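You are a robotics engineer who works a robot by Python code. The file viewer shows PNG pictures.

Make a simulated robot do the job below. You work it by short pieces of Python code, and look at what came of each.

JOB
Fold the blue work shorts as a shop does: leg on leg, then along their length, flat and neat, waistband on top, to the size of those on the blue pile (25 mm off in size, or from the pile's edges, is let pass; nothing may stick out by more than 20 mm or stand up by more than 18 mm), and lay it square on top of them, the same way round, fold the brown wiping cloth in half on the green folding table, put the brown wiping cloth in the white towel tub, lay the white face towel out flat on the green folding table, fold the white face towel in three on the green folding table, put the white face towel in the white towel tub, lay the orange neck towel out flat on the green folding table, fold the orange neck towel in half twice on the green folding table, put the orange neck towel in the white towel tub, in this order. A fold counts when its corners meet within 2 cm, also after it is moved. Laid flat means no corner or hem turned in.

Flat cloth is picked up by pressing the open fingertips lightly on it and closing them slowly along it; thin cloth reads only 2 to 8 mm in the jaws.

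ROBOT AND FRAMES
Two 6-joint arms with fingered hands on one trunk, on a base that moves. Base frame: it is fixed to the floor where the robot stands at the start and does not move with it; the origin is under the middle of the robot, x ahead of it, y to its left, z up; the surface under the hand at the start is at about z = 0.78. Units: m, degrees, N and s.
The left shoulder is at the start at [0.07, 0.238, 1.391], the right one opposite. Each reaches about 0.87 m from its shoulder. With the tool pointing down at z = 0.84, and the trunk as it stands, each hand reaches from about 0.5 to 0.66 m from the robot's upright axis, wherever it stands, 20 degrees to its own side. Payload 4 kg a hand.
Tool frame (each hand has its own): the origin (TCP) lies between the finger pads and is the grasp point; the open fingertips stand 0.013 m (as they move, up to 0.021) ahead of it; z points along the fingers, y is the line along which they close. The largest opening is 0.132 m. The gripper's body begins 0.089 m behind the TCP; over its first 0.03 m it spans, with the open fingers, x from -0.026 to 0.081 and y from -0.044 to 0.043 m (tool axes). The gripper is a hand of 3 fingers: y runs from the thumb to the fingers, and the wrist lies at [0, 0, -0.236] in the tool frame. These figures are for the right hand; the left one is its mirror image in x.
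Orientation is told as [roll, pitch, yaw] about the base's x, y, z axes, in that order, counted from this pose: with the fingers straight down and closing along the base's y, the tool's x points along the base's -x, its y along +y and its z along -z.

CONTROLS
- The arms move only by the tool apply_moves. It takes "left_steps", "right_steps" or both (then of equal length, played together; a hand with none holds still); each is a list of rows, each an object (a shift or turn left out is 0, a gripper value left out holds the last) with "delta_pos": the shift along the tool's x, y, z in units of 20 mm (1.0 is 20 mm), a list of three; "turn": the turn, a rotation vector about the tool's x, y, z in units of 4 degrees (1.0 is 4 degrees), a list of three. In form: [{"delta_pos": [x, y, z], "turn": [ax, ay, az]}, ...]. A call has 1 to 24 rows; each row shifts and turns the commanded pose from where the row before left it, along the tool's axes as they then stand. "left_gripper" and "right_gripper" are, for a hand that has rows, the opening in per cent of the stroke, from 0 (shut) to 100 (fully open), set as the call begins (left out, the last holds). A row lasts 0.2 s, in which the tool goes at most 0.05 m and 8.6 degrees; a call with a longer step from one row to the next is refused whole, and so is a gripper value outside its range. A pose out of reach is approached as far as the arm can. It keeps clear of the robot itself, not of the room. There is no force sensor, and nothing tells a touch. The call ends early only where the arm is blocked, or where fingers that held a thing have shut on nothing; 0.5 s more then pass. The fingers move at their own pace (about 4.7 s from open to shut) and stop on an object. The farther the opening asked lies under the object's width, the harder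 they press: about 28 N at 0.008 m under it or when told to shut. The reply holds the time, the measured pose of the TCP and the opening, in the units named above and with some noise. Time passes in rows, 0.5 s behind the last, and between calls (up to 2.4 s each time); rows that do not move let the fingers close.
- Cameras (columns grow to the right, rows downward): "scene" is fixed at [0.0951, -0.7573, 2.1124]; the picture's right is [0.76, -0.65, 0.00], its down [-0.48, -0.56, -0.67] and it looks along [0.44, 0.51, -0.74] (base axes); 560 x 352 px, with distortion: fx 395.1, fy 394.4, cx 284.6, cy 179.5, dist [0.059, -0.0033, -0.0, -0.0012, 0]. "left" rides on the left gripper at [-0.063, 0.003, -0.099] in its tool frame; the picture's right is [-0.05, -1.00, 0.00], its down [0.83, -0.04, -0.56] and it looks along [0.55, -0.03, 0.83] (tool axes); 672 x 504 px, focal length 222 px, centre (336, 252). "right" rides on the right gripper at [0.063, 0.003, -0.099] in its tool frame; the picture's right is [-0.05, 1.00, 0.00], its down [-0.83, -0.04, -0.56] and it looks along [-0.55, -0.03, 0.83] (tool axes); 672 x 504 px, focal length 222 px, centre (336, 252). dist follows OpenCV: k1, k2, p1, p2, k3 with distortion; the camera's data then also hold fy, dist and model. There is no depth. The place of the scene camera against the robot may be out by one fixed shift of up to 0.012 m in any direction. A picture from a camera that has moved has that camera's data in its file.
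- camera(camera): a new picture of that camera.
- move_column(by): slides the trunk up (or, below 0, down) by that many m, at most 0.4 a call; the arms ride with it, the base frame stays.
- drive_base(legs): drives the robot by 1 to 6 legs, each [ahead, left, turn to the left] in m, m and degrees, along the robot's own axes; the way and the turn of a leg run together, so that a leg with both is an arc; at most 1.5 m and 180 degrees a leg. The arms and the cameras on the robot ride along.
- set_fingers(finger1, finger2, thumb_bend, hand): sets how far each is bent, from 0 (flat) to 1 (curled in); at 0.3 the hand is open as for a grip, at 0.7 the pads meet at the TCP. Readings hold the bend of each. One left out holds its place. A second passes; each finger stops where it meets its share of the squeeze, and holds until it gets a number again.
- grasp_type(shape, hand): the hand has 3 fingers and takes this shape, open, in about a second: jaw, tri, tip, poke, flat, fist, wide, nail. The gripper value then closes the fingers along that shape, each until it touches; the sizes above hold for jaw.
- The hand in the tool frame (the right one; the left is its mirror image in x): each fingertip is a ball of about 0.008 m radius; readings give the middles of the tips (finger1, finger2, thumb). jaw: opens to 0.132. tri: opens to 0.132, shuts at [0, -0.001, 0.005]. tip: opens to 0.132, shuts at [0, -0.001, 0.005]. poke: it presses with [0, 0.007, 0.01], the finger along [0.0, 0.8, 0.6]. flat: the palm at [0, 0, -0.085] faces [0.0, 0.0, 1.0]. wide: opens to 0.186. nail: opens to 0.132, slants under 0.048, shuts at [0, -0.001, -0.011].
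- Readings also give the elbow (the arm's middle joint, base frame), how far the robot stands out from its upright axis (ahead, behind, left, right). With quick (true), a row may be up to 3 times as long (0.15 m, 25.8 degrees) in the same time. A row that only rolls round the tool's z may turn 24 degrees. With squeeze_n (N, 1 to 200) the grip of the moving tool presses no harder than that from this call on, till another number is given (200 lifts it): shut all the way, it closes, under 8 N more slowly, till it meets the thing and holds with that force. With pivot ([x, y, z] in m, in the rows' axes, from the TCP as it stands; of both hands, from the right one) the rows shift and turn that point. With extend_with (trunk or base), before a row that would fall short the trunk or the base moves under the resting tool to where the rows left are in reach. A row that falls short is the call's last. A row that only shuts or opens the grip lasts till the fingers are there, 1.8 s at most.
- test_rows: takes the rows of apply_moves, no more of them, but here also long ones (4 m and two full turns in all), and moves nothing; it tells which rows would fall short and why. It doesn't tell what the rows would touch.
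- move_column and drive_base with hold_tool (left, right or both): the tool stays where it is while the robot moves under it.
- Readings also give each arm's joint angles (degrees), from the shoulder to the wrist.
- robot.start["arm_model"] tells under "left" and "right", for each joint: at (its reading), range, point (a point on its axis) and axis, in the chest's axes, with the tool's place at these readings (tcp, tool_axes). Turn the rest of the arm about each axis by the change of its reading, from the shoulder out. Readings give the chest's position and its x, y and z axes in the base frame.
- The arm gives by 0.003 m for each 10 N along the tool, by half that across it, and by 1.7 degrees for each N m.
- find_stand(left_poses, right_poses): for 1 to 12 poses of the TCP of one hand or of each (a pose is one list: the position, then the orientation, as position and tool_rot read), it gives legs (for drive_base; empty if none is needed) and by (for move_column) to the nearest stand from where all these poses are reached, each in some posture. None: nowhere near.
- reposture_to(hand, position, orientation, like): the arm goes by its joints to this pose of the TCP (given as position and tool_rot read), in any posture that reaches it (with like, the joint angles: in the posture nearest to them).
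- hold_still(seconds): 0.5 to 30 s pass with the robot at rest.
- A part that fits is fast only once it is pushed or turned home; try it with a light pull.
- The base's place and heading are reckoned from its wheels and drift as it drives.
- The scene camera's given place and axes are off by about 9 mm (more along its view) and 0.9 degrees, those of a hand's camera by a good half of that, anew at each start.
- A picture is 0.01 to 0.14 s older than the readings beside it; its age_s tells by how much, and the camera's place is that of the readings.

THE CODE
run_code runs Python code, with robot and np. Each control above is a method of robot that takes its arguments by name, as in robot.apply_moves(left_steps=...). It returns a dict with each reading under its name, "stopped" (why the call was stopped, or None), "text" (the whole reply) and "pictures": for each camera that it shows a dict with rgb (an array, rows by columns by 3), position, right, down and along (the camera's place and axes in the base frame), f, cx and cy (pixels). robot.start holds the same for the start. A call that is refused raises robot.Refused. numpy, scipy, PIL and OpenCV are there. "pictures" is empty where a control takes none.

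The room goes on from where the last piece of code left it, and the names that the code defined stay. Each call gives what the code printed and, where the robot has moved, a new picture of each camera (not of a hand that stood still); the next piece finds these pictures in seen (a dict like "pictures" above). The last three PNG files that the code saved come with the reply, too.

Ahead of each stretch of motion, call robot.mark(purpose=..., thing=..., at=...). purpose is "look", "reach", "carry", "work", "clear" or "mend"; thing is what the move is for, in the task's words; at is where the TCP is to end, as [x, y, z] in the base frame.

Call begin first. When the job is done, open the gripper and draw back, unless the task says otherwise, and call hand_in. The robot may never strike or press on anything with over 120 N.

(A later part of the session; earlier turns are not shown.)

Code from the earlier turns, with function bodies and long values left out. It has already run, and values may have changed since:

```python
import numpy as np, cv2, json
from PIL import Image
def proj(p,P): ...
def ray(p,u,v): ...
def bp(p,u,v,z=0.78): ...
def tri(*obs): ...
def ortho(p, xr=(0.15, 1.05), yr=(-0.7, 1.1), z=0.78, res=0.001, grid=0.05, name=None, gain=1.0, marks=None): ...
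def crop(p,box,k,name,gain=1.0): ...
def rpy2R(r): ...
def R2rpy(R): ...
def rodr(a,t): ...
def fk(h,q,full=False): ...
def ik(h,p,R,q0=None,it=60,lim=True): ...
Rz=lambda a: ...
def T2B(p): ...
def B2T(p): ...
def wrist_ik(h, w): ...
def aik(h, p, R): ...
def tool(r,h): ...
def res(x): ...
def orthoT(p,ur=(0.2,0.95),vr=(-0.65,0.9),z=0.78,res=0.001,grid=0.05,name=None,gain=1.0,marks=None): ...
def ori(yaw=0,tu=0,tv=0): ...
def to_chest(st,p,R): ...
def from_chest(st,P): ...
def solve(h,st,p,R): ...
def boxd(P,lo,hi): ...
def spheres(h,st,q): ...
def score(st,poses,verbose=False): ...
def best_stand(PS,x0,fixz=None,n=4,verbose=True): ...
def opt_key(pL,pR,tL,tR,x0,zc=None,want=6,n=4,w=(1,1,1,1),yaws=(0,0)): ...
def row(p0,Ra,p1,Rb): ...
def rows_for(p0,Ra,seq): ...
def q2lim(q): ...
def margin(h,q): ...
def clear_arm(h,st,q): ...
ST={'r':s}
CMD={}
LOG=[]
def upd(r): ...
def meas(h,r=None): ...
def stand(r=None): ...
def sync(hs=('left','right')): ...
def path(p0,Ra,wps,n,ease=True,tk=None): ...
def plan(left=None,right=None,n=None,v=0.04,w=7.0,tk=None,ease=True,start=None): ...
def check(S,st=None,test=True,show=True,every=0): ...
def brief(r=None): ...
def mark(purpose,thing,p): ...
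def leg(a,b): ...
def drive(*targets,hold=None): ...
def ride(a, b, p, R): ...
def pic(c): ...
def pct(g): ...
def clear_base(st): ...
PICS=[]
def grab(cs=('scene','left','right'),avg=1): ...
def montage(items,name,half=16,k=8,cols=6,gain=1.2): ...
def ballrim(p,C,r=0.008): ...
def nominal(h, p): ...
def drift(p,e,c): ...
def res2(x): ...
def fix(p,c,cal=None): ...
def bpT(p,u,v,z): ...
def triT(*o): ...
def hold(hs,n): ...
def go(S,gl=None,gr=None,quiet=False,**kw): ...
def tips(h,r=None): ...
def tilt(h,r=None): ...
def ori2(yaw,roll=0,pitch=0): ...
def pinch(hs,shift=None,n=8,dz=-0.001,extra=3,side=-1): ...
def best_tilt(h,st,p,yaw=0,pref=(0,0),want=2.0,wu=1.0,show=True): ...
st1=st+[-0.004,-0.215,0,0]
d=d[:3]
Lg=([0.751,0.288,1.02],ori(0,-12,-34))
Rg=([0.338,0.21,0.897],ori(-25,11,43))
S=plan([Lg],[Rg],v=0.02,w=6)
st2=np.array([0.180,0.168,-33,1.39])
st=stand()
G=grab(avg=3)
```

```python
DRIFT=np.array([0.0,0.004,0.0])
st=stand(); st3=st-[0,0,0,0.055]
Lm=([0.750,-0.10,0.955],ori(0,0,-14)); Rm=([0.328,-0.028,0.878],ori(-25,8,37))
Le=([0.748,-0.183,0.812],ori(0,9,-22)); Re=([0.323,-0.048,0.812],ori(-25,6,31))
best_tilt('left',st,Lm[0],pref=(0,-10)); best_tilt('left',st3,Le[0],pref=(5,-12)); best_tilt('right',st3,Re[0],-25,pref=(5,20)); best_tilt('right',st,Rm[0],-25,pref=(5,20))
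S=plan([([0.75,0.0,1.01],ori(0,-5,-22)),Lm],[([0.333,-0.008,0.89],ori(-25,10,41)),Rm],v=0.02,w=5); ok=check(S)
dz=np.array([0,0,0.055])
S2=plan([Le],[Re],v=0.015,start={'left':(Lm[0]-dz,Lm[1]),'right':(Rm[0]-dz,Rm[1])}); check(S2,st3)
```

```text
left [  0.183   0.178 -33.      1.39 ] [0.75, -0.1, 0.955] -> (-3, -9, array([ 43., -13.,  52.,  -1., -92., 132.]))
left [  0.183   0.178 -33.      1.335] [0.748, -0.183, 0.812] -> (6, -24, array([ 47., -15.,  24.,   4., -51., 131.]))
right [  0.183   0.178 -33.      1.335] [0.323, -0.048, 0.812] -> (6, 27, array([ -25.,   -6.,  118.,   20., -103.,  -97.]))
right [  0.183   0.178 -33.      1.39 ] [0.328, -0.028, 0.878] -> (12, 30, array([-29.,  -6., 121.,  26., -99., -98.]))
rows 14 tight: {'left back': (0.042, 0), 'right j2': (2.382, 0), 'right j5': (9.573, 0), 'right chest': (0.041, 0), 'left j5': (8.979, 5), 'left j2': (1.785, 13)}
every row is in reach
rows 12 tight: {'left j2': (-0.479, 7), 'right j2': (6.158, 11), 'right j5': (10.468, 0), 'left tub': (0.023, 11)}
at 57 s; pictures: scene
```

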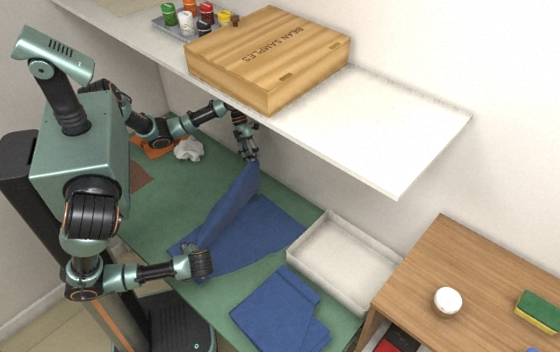

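```python
def column(by,hold=None):
    kw={'hold_tool':hold} if hold else {}
    r=upd(robot.move_column(by=float(by),**kw)); LOG.append(r); sync(); brief(r); return r
mark('work','blue work shorts',Le[0])
r=go(S)
if not r.get('bad'):
    column(-0.055)
    Le=([0.748,-0.172,0.822],ori(0,4,-21)); Re=([0.323,-0.045,0.816],ori(-25,6,29))
    S=plan([([0.749,-0.145,0.865],ori(0,-1,-17)),Le],[([0.325,-0.04,0.82],ori(-25,7,32)),Re],v=0.015)
    if check(S):
        go(S)
        G=grab(avg=3)
        orthoT(G['scene'],(0.2,0.92),(-0.4,0.4),z=0.79,res=0.0008,name='o1.png',gain=1.3)
```

```text
left at [ 0.7487 -0.1013  0.9554] off cmd mm [-1.3 -1.3  0.4] gap 0.0051 bend [0.71, 0.72, 0.7] q [36.4, -13.5, 0.0, 63.7, -0.3, -91.5, 130.2]
right at [ 0.3276 -0.0293  0.878 ] off cmd mm [-0.4 -1.3 -0. ] gap 0.0016 bend [0.66, 0.7, 0.7] q [-24.0, -2.2, 0.0, 115.8, 34.2, -104.5, -93.5]
stand [  0.183   0.177 -33.      1.39 ] clock 60.6 stopped None
left at [ 0.749  -0.1009  0.901 ] off cmd mm [0. 0. 0.] gap 0.0051 bend [0.71, 0.72, 0.7] q [36.4, -13.5, 0.0, 63.6, -0.2, -91.4, 130.2]
right at [ 0.3279 -0.0287  0.8237] off cmd mm [0. 0. 0.] gap 0.0016 bend [0.66, 0.7, 0.7] q [-24.0, -2.3, 0.0, 115.7, 34.1, -104.5, -93.5]
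stand [  0.183   0.177 -33.      1.336] clock 61.8 stopped None
rows 10 tight: {'left j2': (1.698, 0), 'right j2': (3.255, 9), 'right j5': (10.428, 3), 'right chest': (0.041, 9), 'left tub': (0.035, 9)}
every row is in reach
left at [ 0.7477 -0.1713  0.8214] off cmd mm [-0.3  0.7 -0.6] gap 0.0051 bend [0.71, 0.72, 0.7] q [44.2, -15.3, 0.0, 32.9, 2.1, -60.6, 131.5]
right at [ 0.3226 -0.0454  0.8156] off cmd mm [-0.4 -0.4 -0.4] gap 0.0016 bend [0.66, 0.7, 0.7] q [-25.1, -5.7, 0.0, 118.5, 22.4, -104.2, -96.8]
stand [  0.183   0.177 -33.      1.336] clock 64.3 stopped None
at 64 s; pictures: scene, right, left, o1.png
```

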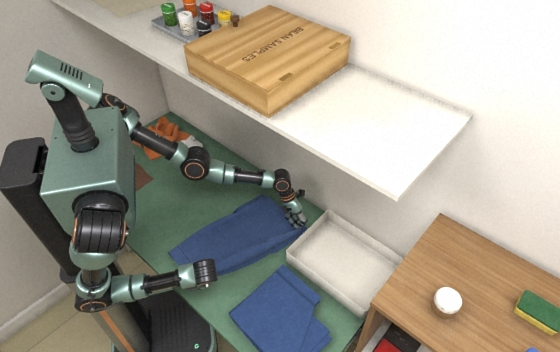

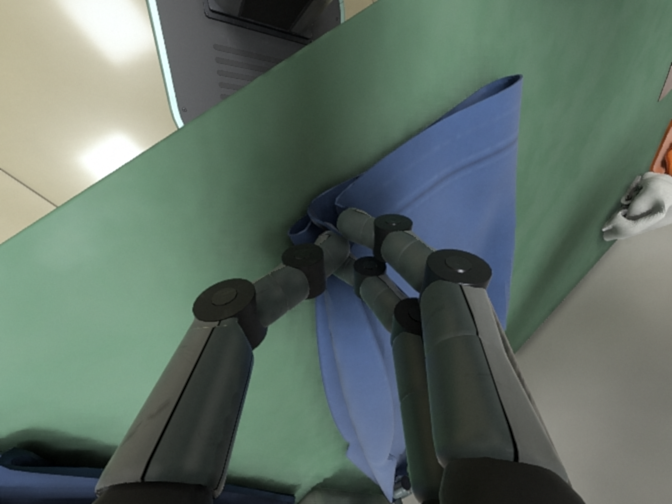

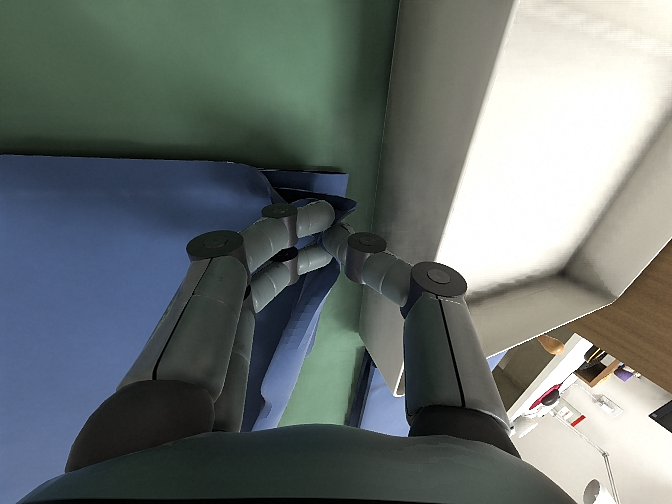

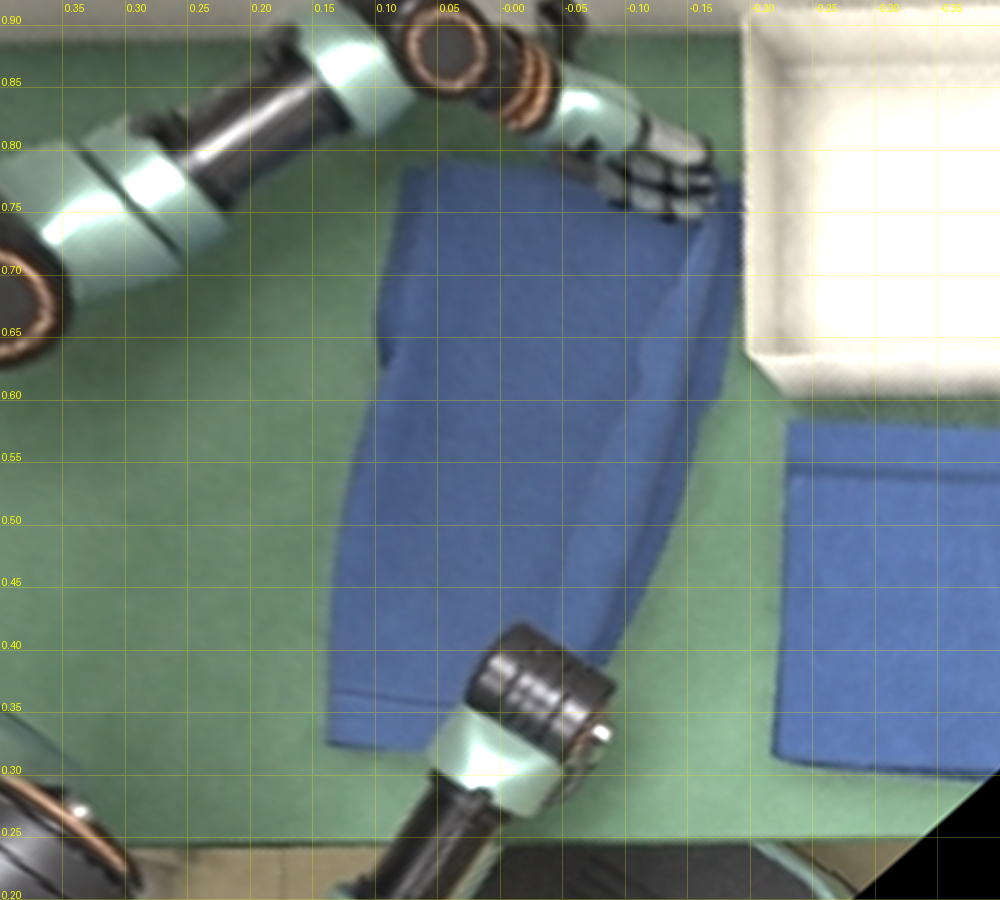

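```python
crop(G['scene'],(160,180,320,300),8,'c1.png',1.5); crop(G['left'],(200,140,420,440),4,'c2.png',1.5); crop(G['right'],(270,160,450,504),3,'c3.png',1.3)
```

```text
at 64 s; pictures: c1.png, c2.png, c3.png
```

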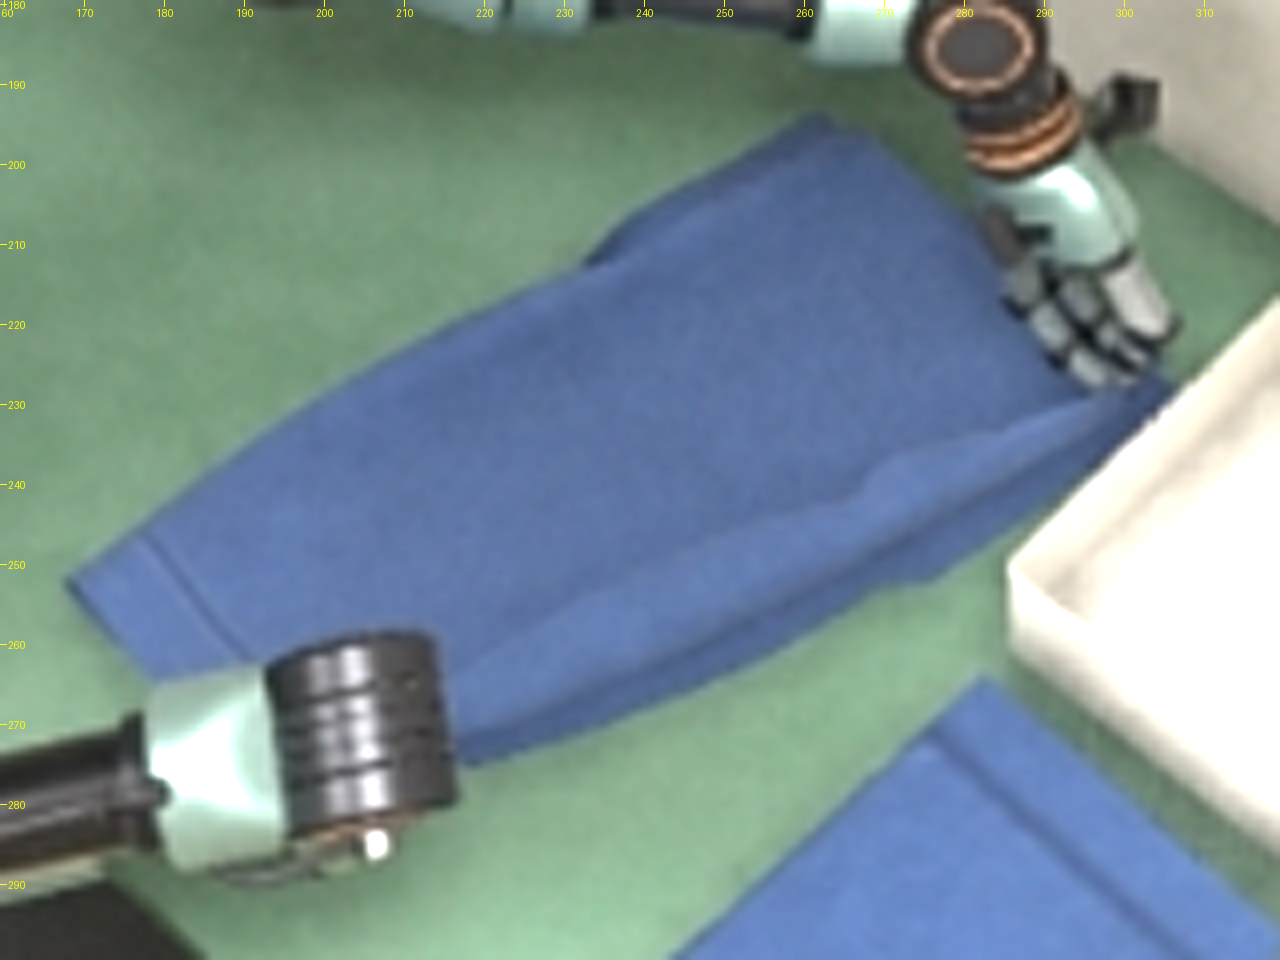

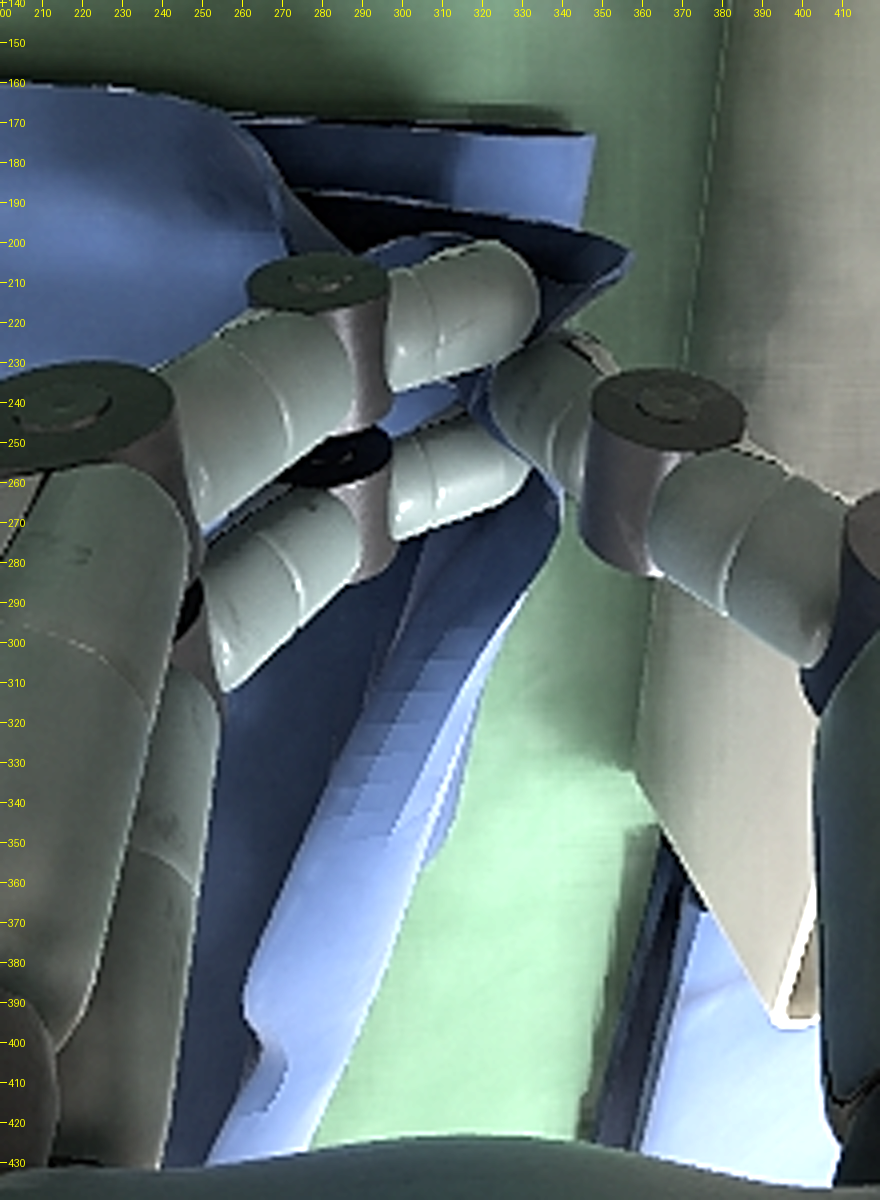

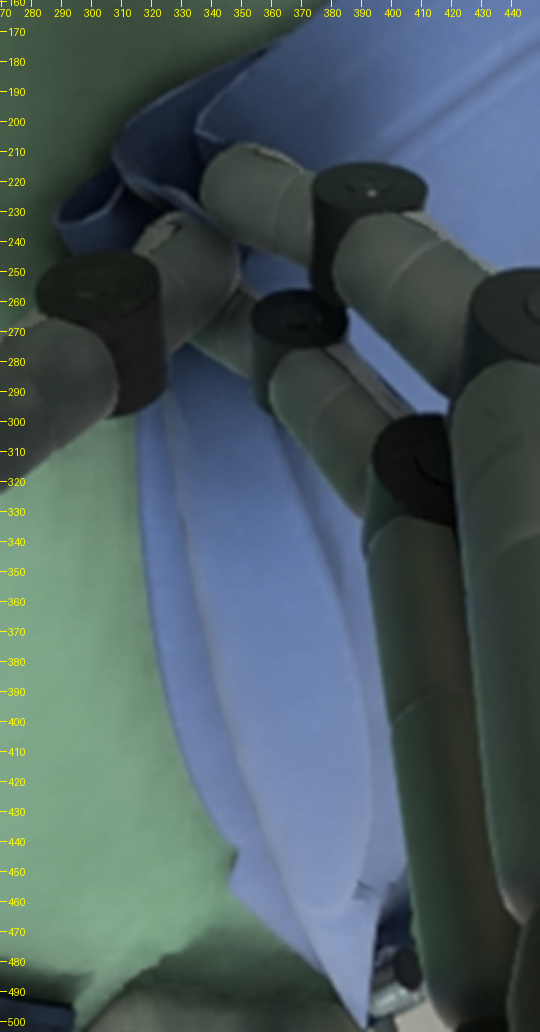

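```python
Le=([0.747,-0.174,0.812],ori(0,6,-21)); Re=([0.324,-0.047,0.809],ori(-25,6,29))
S=plan([Le],[Re],n=3)
if check(S):
    go(S,quiet=True)
    mark('clear','blue work shorts',[0.747,-0.13,0.87])
    go(hold(['left','right'],1),gl=pct(0.032),gr=pct(0.032))
    G=grab(avg=2)
    crop(G['scene'],(160,180,320,300),8,'c1.png',1.5)
```

```text
rows 3 tight: {'left j2': (1.709, 2), 'left tub': (0.032, 2), 'right j2': (3.439, 0), 'right j5': (10.924, 0), 'right chest': (0.043, 0)}
every row is in reach
left at [ 0.7469 -0.174   0.8113] off cmd mm [-0.1  0.  -0.7] gap 0.0333 bend [0.6, 0.6, 0.6] q [44.5, -15.8, 0.0, 30.1, 0.0, -56.9, 132.7]
right at [ 0.3232 -0.0475  0.8084] off cmd mm [-0.8 -0.5 -0.6] gap 0.0333 bend [0.6, 0.6, 0.6] q [-24.7, -5.1, 0.0, 116.9, 22.8, -103.2, -96.9]
stand [  0.183   0.177 -33.      1.336] clock 66.6 stopped None
at 67 s; pictures: scene, right, left, c1.png
```

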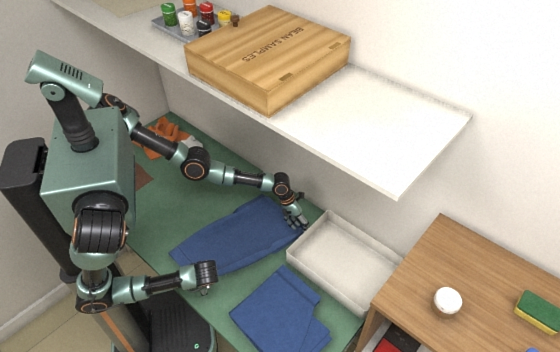

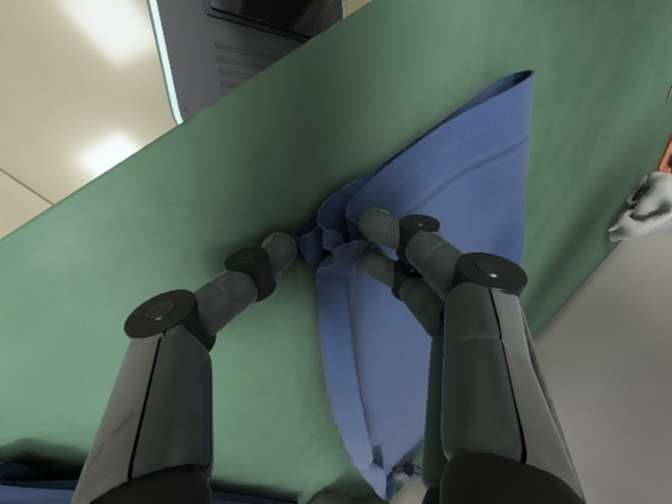

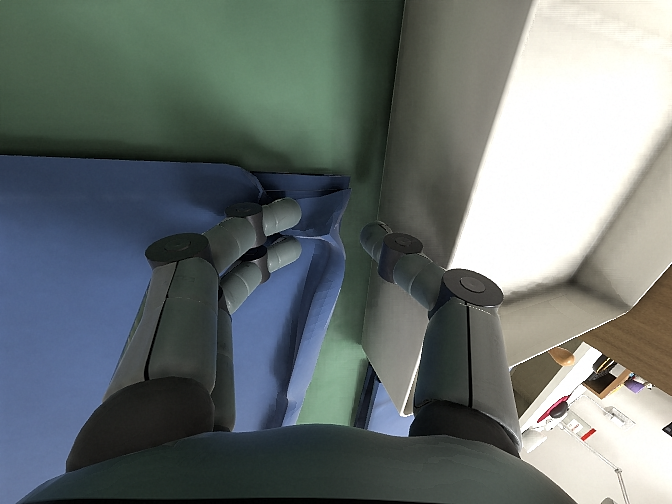

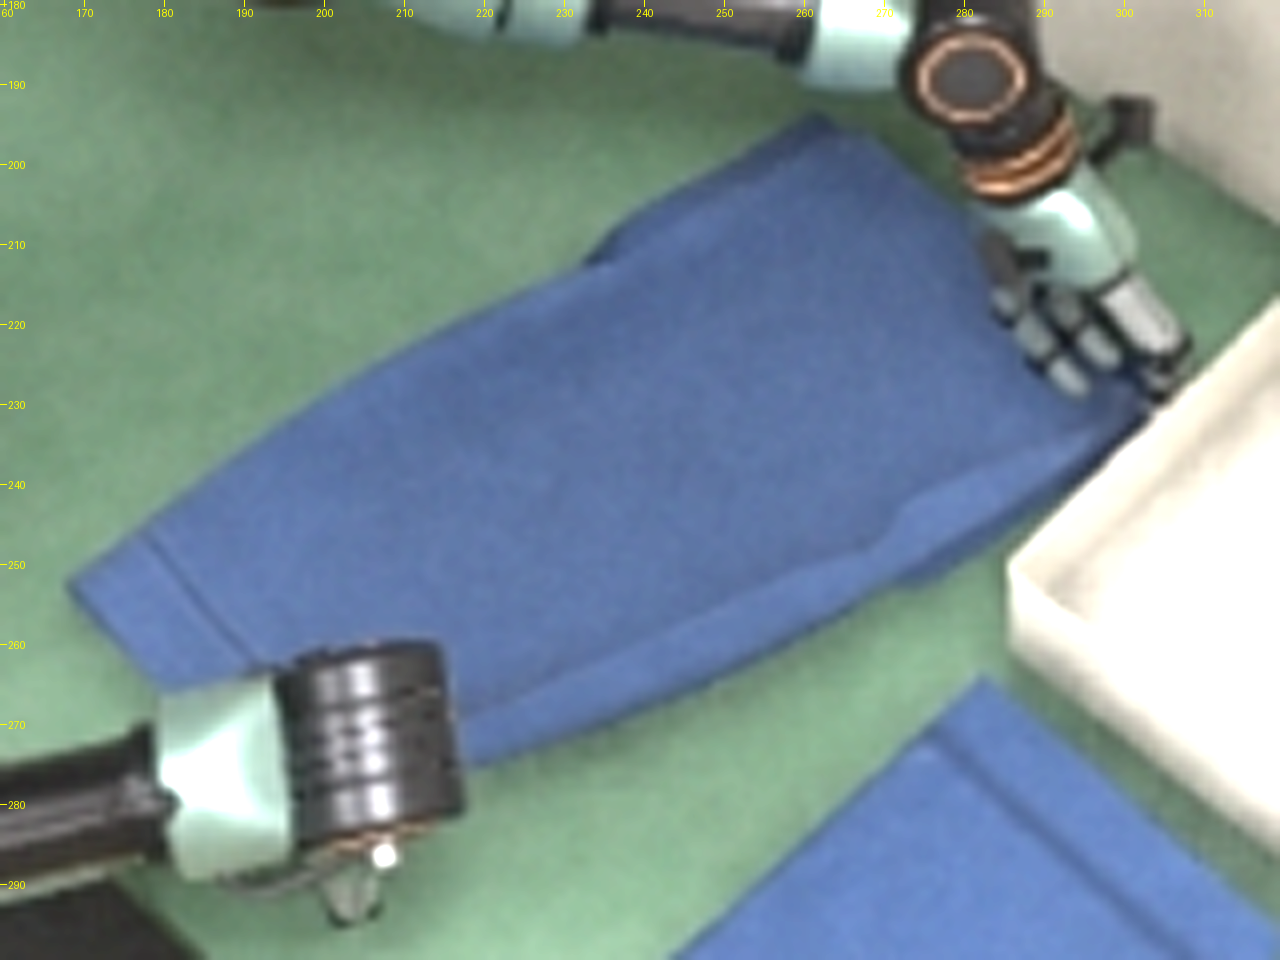

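```python
crop(G['left'],(200,140,420,440),4,'c2.png',1.6); crop(G['right'],(270,160,450,300),7,'c3.png',1.6)
```

```text
at 67 s; pictures: c2.png, c3.png
```

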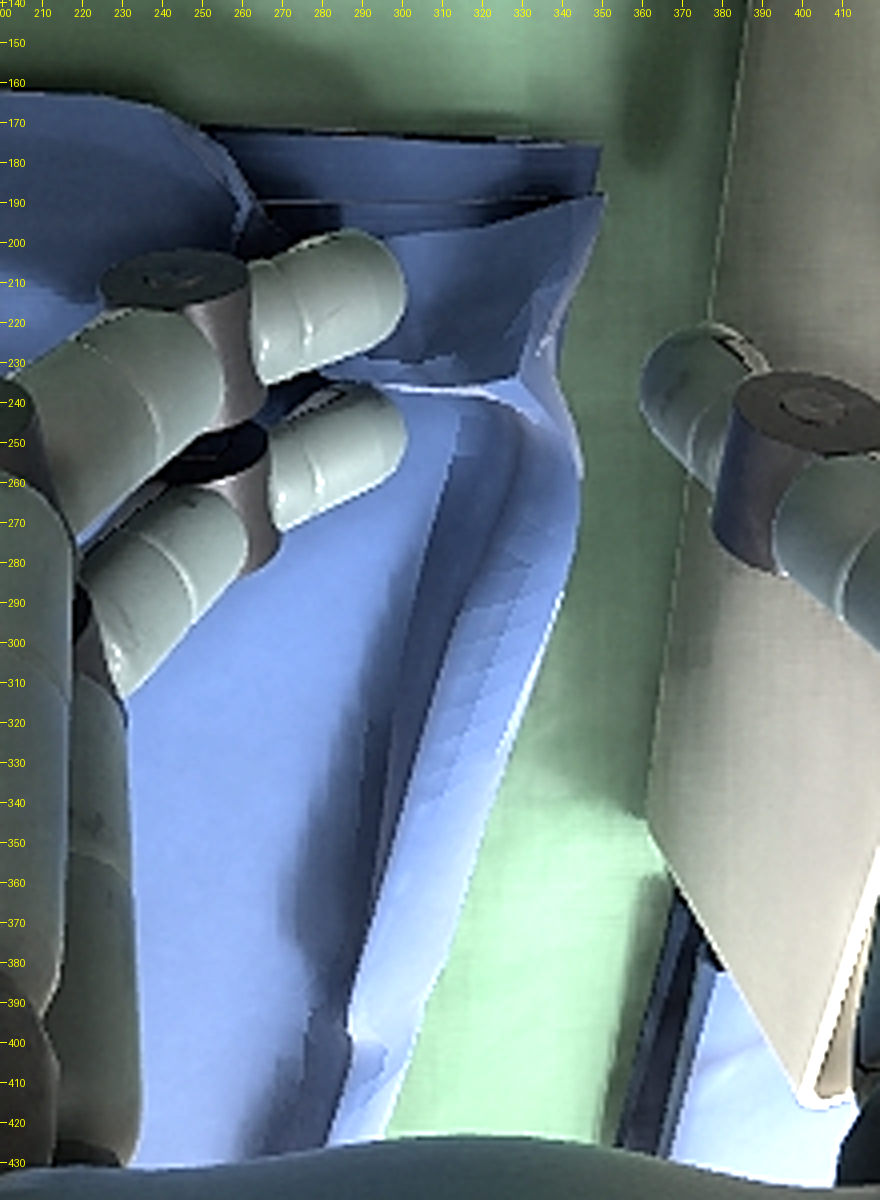

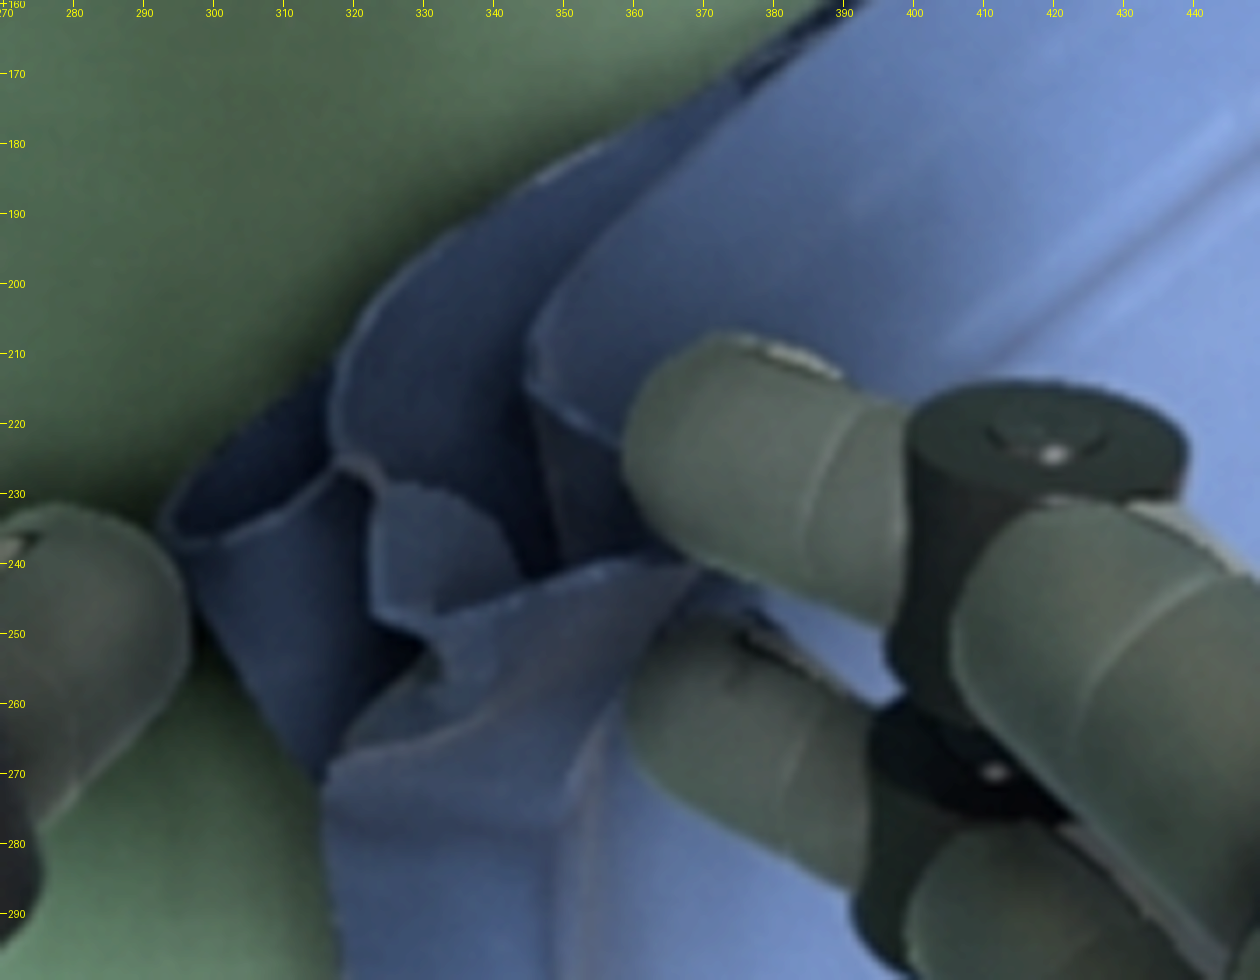

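```python
Lu=([0.74,-0.10,0.91],ori(0,0,-12)); Ru=([0.345,-0.095,0.895],ori(-10,8,22))
S=plan([([0.746,-0.162,0.845],ori(0,2,-19)),Lu],[([0.326,-0.06,0.842],ori(-22,7,29)),Ru],v=0.025)
if check(S):
    go(S)
    G=grab(avg=3)
    crop(G['scene'],(160,180,320,300),8,'c1.png',1.5)
    orthoT(G['left'],(0.45,0.85),(-0.25,0.2),z=0.79,res=0.0005,name='o2.png',gain=1.3)
    orthoT(G['right'],(0.25,0.65),(-0.25,0.2),z=0.79,res=0.0005,name='o3.png',gain=1.3)
```

```text
rows 7 tight: {'left j2': (0.023, 5), 'left tub': (0.035, 0), 'right j2': (4.488, 0), 'right j5': (-0.939, 6), 'right chest': (0.039, 4)}
every row is in reach
left at [ 0.7396 -0.0993  0.9088] off cmd mm [-0.4  0.7 -1.2] gap 0.032 bend [0.6, 0.61, 0.6] q [36.1, -15.1, 0.0, 65.5, -3.3, -94.5, 130.7]
right at [ 0.3444 -0.096   0.893 ] off cmd mm [-0.6 -1.  -2. ] gap 0.0333 bend [0.6, 0.6, 0.6] q [-18.4, -2.2, 0.0, 130.0, 22.9, -115.1, -104.9]
stand [  0.183   0.177 -33.      1.336] clock 68.6 stopped None
at 69 s; pictures: scene, right, left, c1.png, o2.png, o3.png
```

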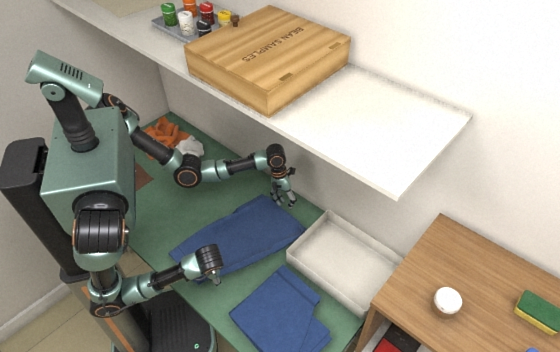

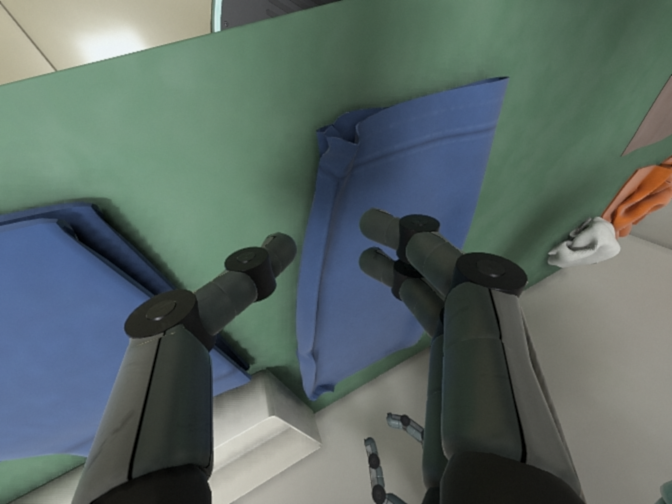

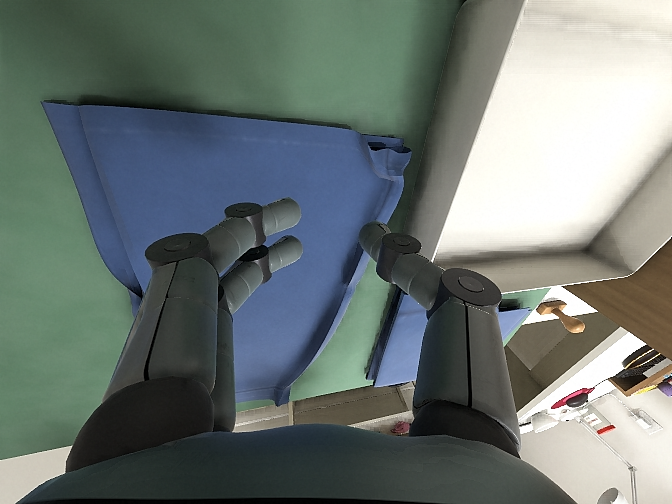

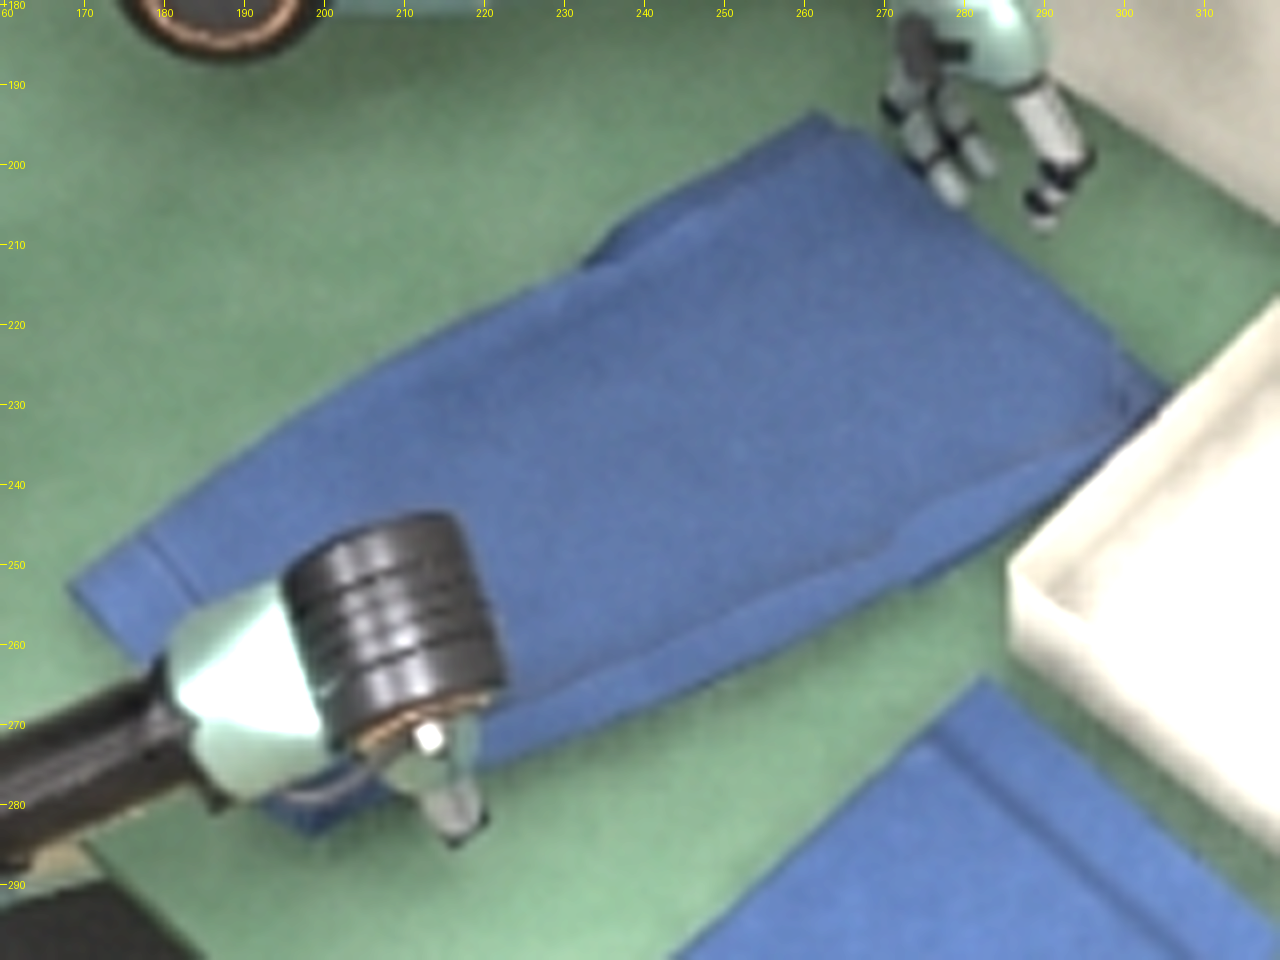

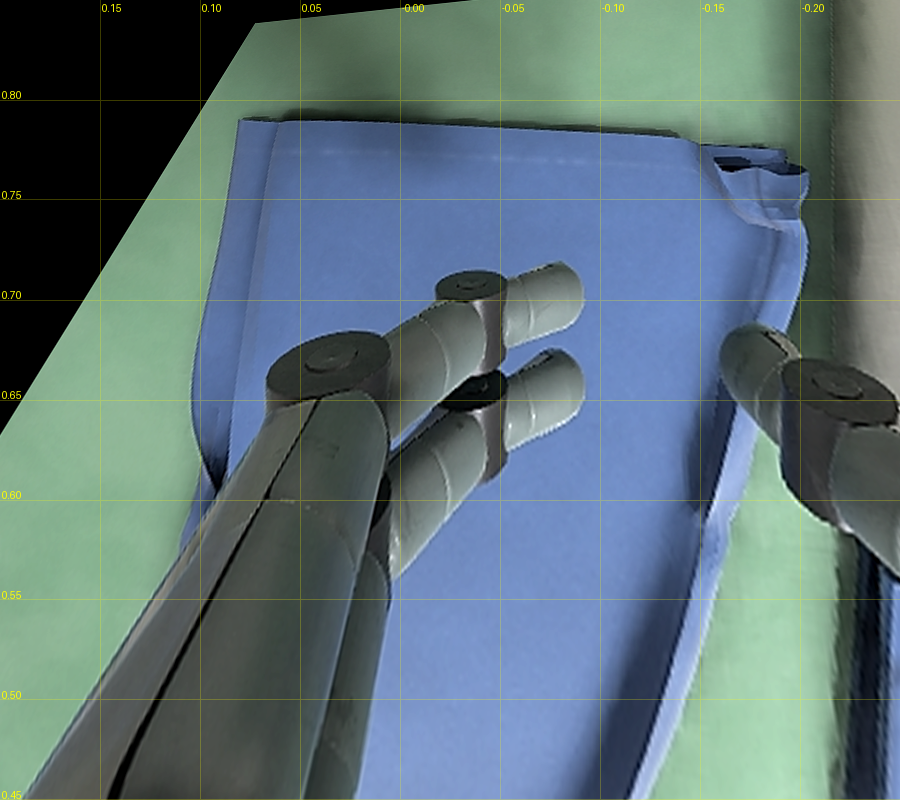

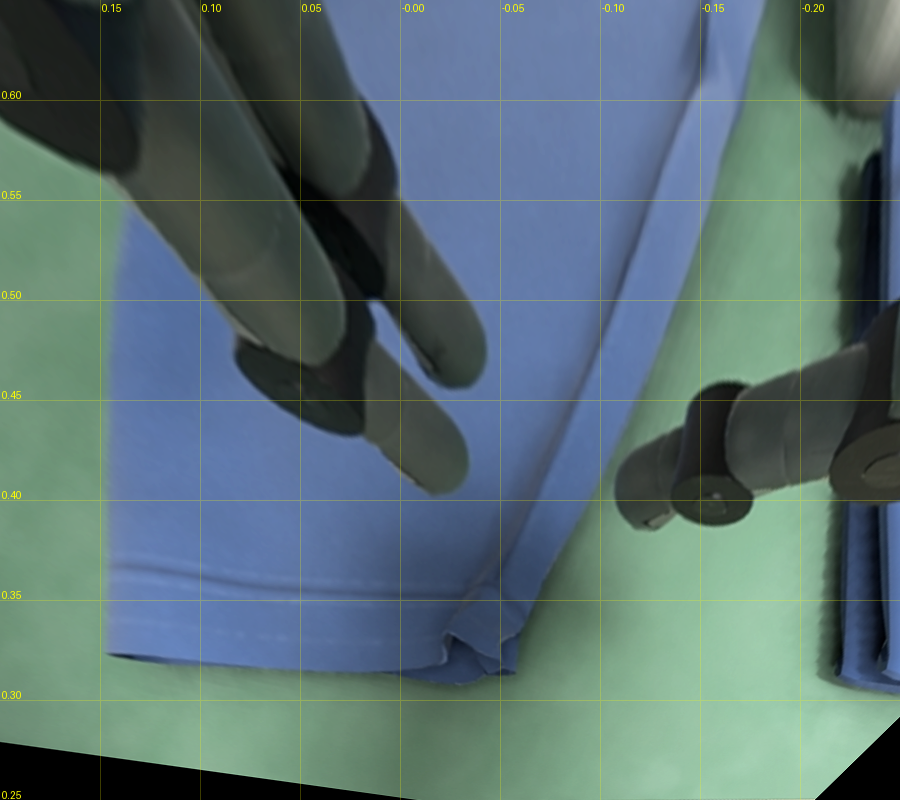

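```python
crop(G['left'],(260,110,440,420),3,'c1.png',1.4); crop(G['right'],(280,90,400,420),3,'c2.png',1.5)
a=Image.open('c1.png');b=Image.open('c2.png'); I=Image.new('RGB',(a.width+b.width,max(a.height,b.height))); I.paste(a,(0,0)); I.paste(b,(a.width,0)); I.save('c1.png')
crop(G['left'],(340,115,430,200),11,'c2.png',1.5); crop(G['right'],(300,95,390,180),11,'c3.png',1.9)
print(triT((G['right'],313,351),(G['scene'],270.5,246.5)))
```

```text
(array([ 0.6071, -0.1458,  0.7949]), array([0.0013, 0.0013]))
at 69 s; pictures: c1.png, c2.png, c3.png
```

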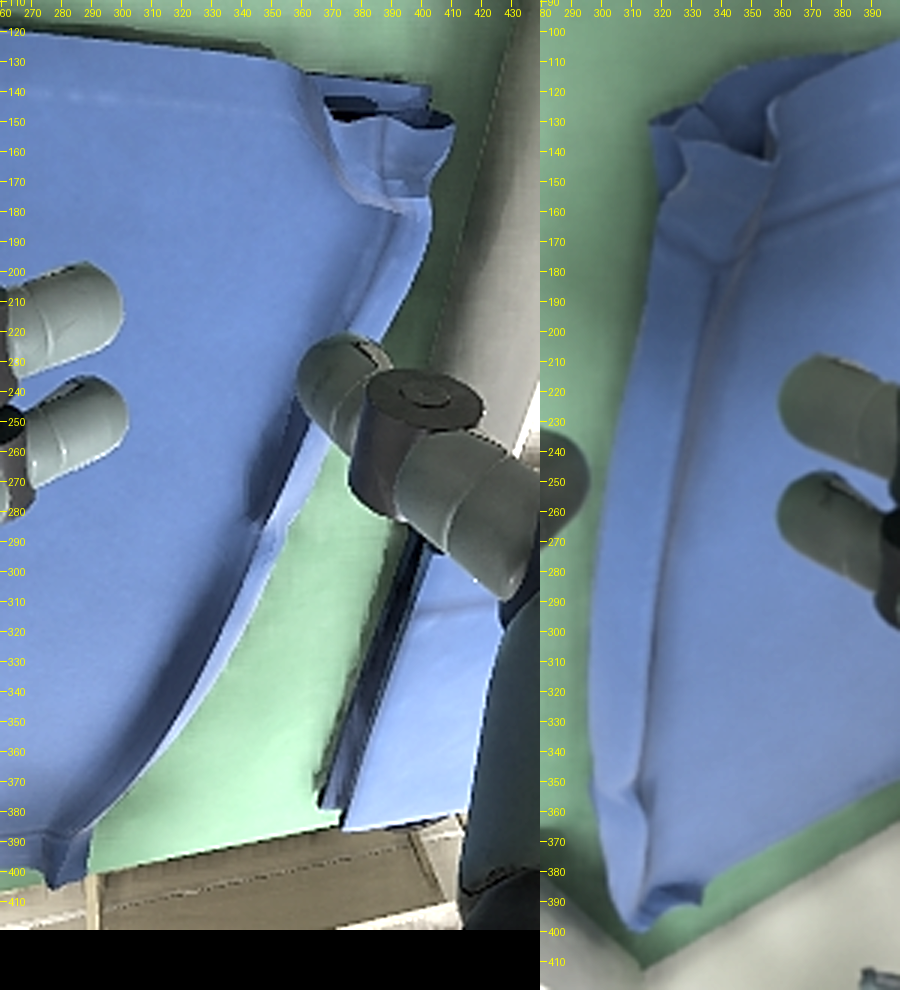

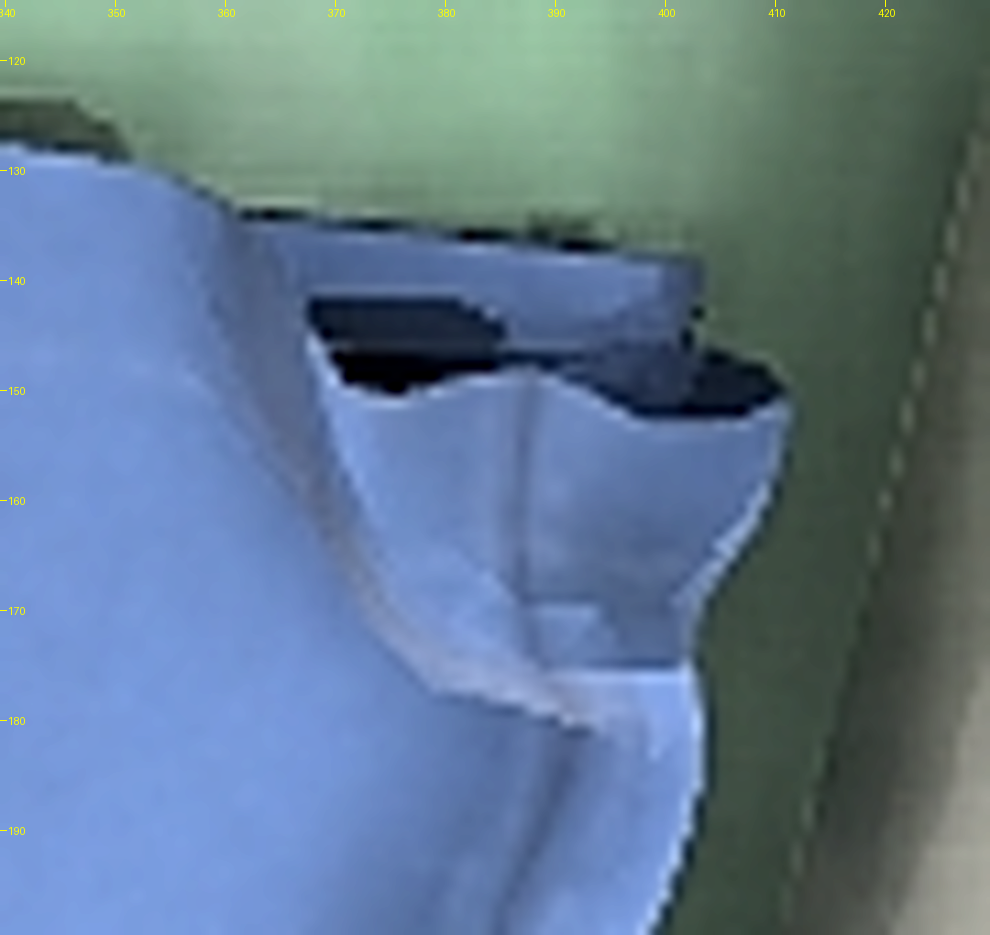

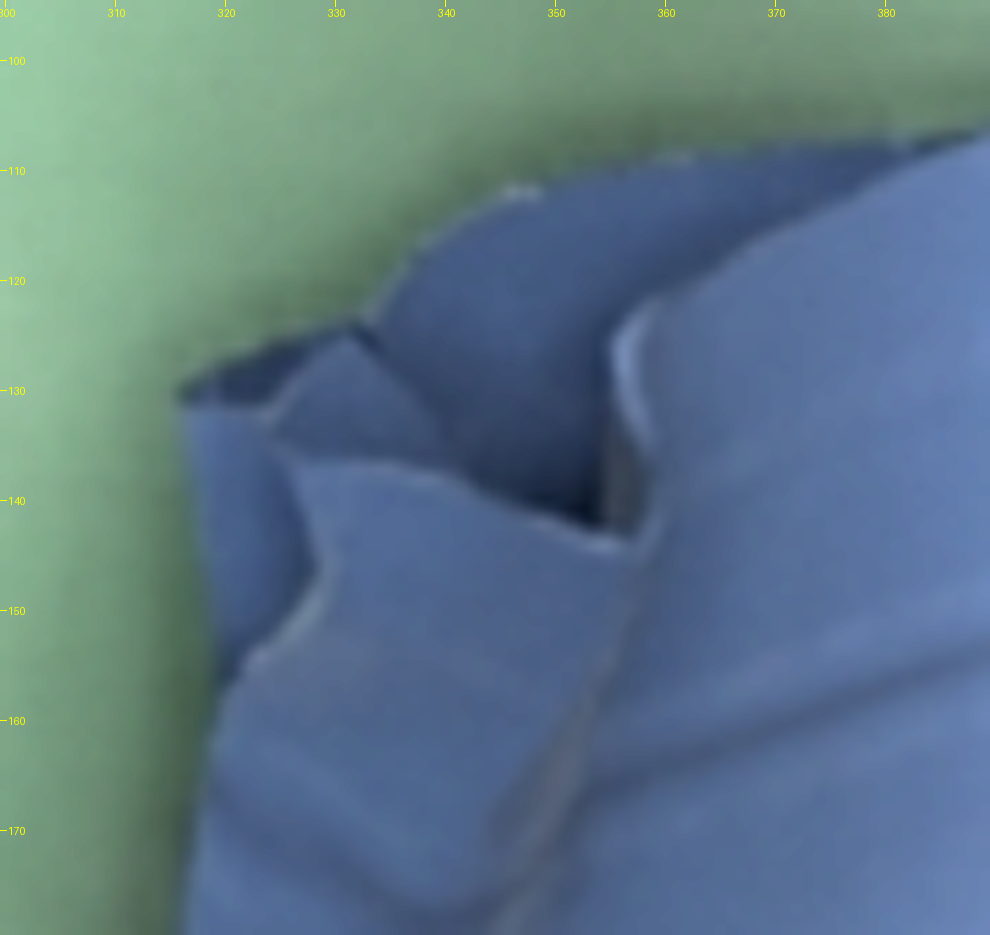

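```python
def curve_tri(pa,ptsa,pb,ptsb,zs=np.arange(0.78,0.84,0.0005)):
    B=np.array(ptsb,float); t=np.linspace(0,len(B)-1,400); Bi=np.stack([np.interp(t,np.arange(len(B)),B[:,k]) for k in(0,1)],1); out=[]
    for u,v in ptsa:
        X=np.array([bp(pa,u,v,z) for z in zs]); d=np.linalg.norm(proj(pb,X)[:,None]-Bi[None],axis=-1).min(1); i=np.nanargmin(d); out.append(np.r_[B2T(X[i]),d[i]])
    return np.array(out).round(4)
print(triT((G['right'],313,351),(G['left'],347,286),(G['scene'],270.5,246.5)))
print(curve_tri(G['left'],[(347,286),(335,312),(320,342),(305,366),(288,385)],G['scene'],[(270.5,246.5),(260,251.3),(245,258.3),(235,262.3),(223,267)]))
print(curve_tri(G['right'],[(313,345),(316,300),(322,250),(332,210)],G['scene'],[(270.5,246.5),(260,251.3),(245,258.3),(235,262.3),(223,267)]))
Gp={c:fix(p,c) for c,p in PICS[-2][1].items()}
print('waist crumple',triT((G['right'],357,144),(Gp['right'],367,240)),triT((G['right'],316,130),(Gp['right'],293,235)),triT((G['right'],507,78),(Gp['right'],533,71)))
print('hem crumple',triT((G['left'],411,151),(Gp['left'],350.5,188)),triT((G['left'],390,177),(Gp['left'],330,235)),triT((G['left'],403,138),(Gp['left'],349.5,176)))
crop(G['right'],(0,170,300,470),4,'c1.png',1.4); crop(G['right'],(400,50,540,190),7,'c2.png',1.4)
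```

```text
(array([ 0.6019, -0.1473,  0.8005]), array([0.0034, 0.0023, 0.0031]))
[[ 0.6018 -0.1477  0.8035  0.0094]
 [ 0.5568 -0.1335  0.806   0.092 ]
 [ 0.4949 -0.1128  0.808   0.047 ]
 [ 0.4363 -0.0885  0.809   0.0318]
 [ 0.4123 -0.0589  0.8225  6.8558]]
[[ 0.5459 -0.1381  0.82    0.0192]
 [ 0.4414 -0.1113  0.8395  0.158 ]
 [ 0.4148 -0.0852  0.8065  1.6807]
 [ 0.3923 -0.0575  0.78    9.5877]]
waist crumple (array([ 0.3267, -0.0323,  0.815 ]), array([0.003, 0.003])) (array([ 0.3144, -0.0558,  0.7856]), array([0.0001, 0.0001])) (array([0.3192, 0.1255, 0.8047]), array([0.0007, 0.0007]))
hem crumple (array([ 0.7728, -0.1826,  0.8214]), array([0.004, 0.004])) (array([ 0.7418, -0.1809,  0.7976]), array([0.0016, 0.0016])) (array([ 0.7744, -0.197 ,  0.7811]), array([0.0004, 0.0004]))
at 69 s; pictures: c1.png, c2.png
```

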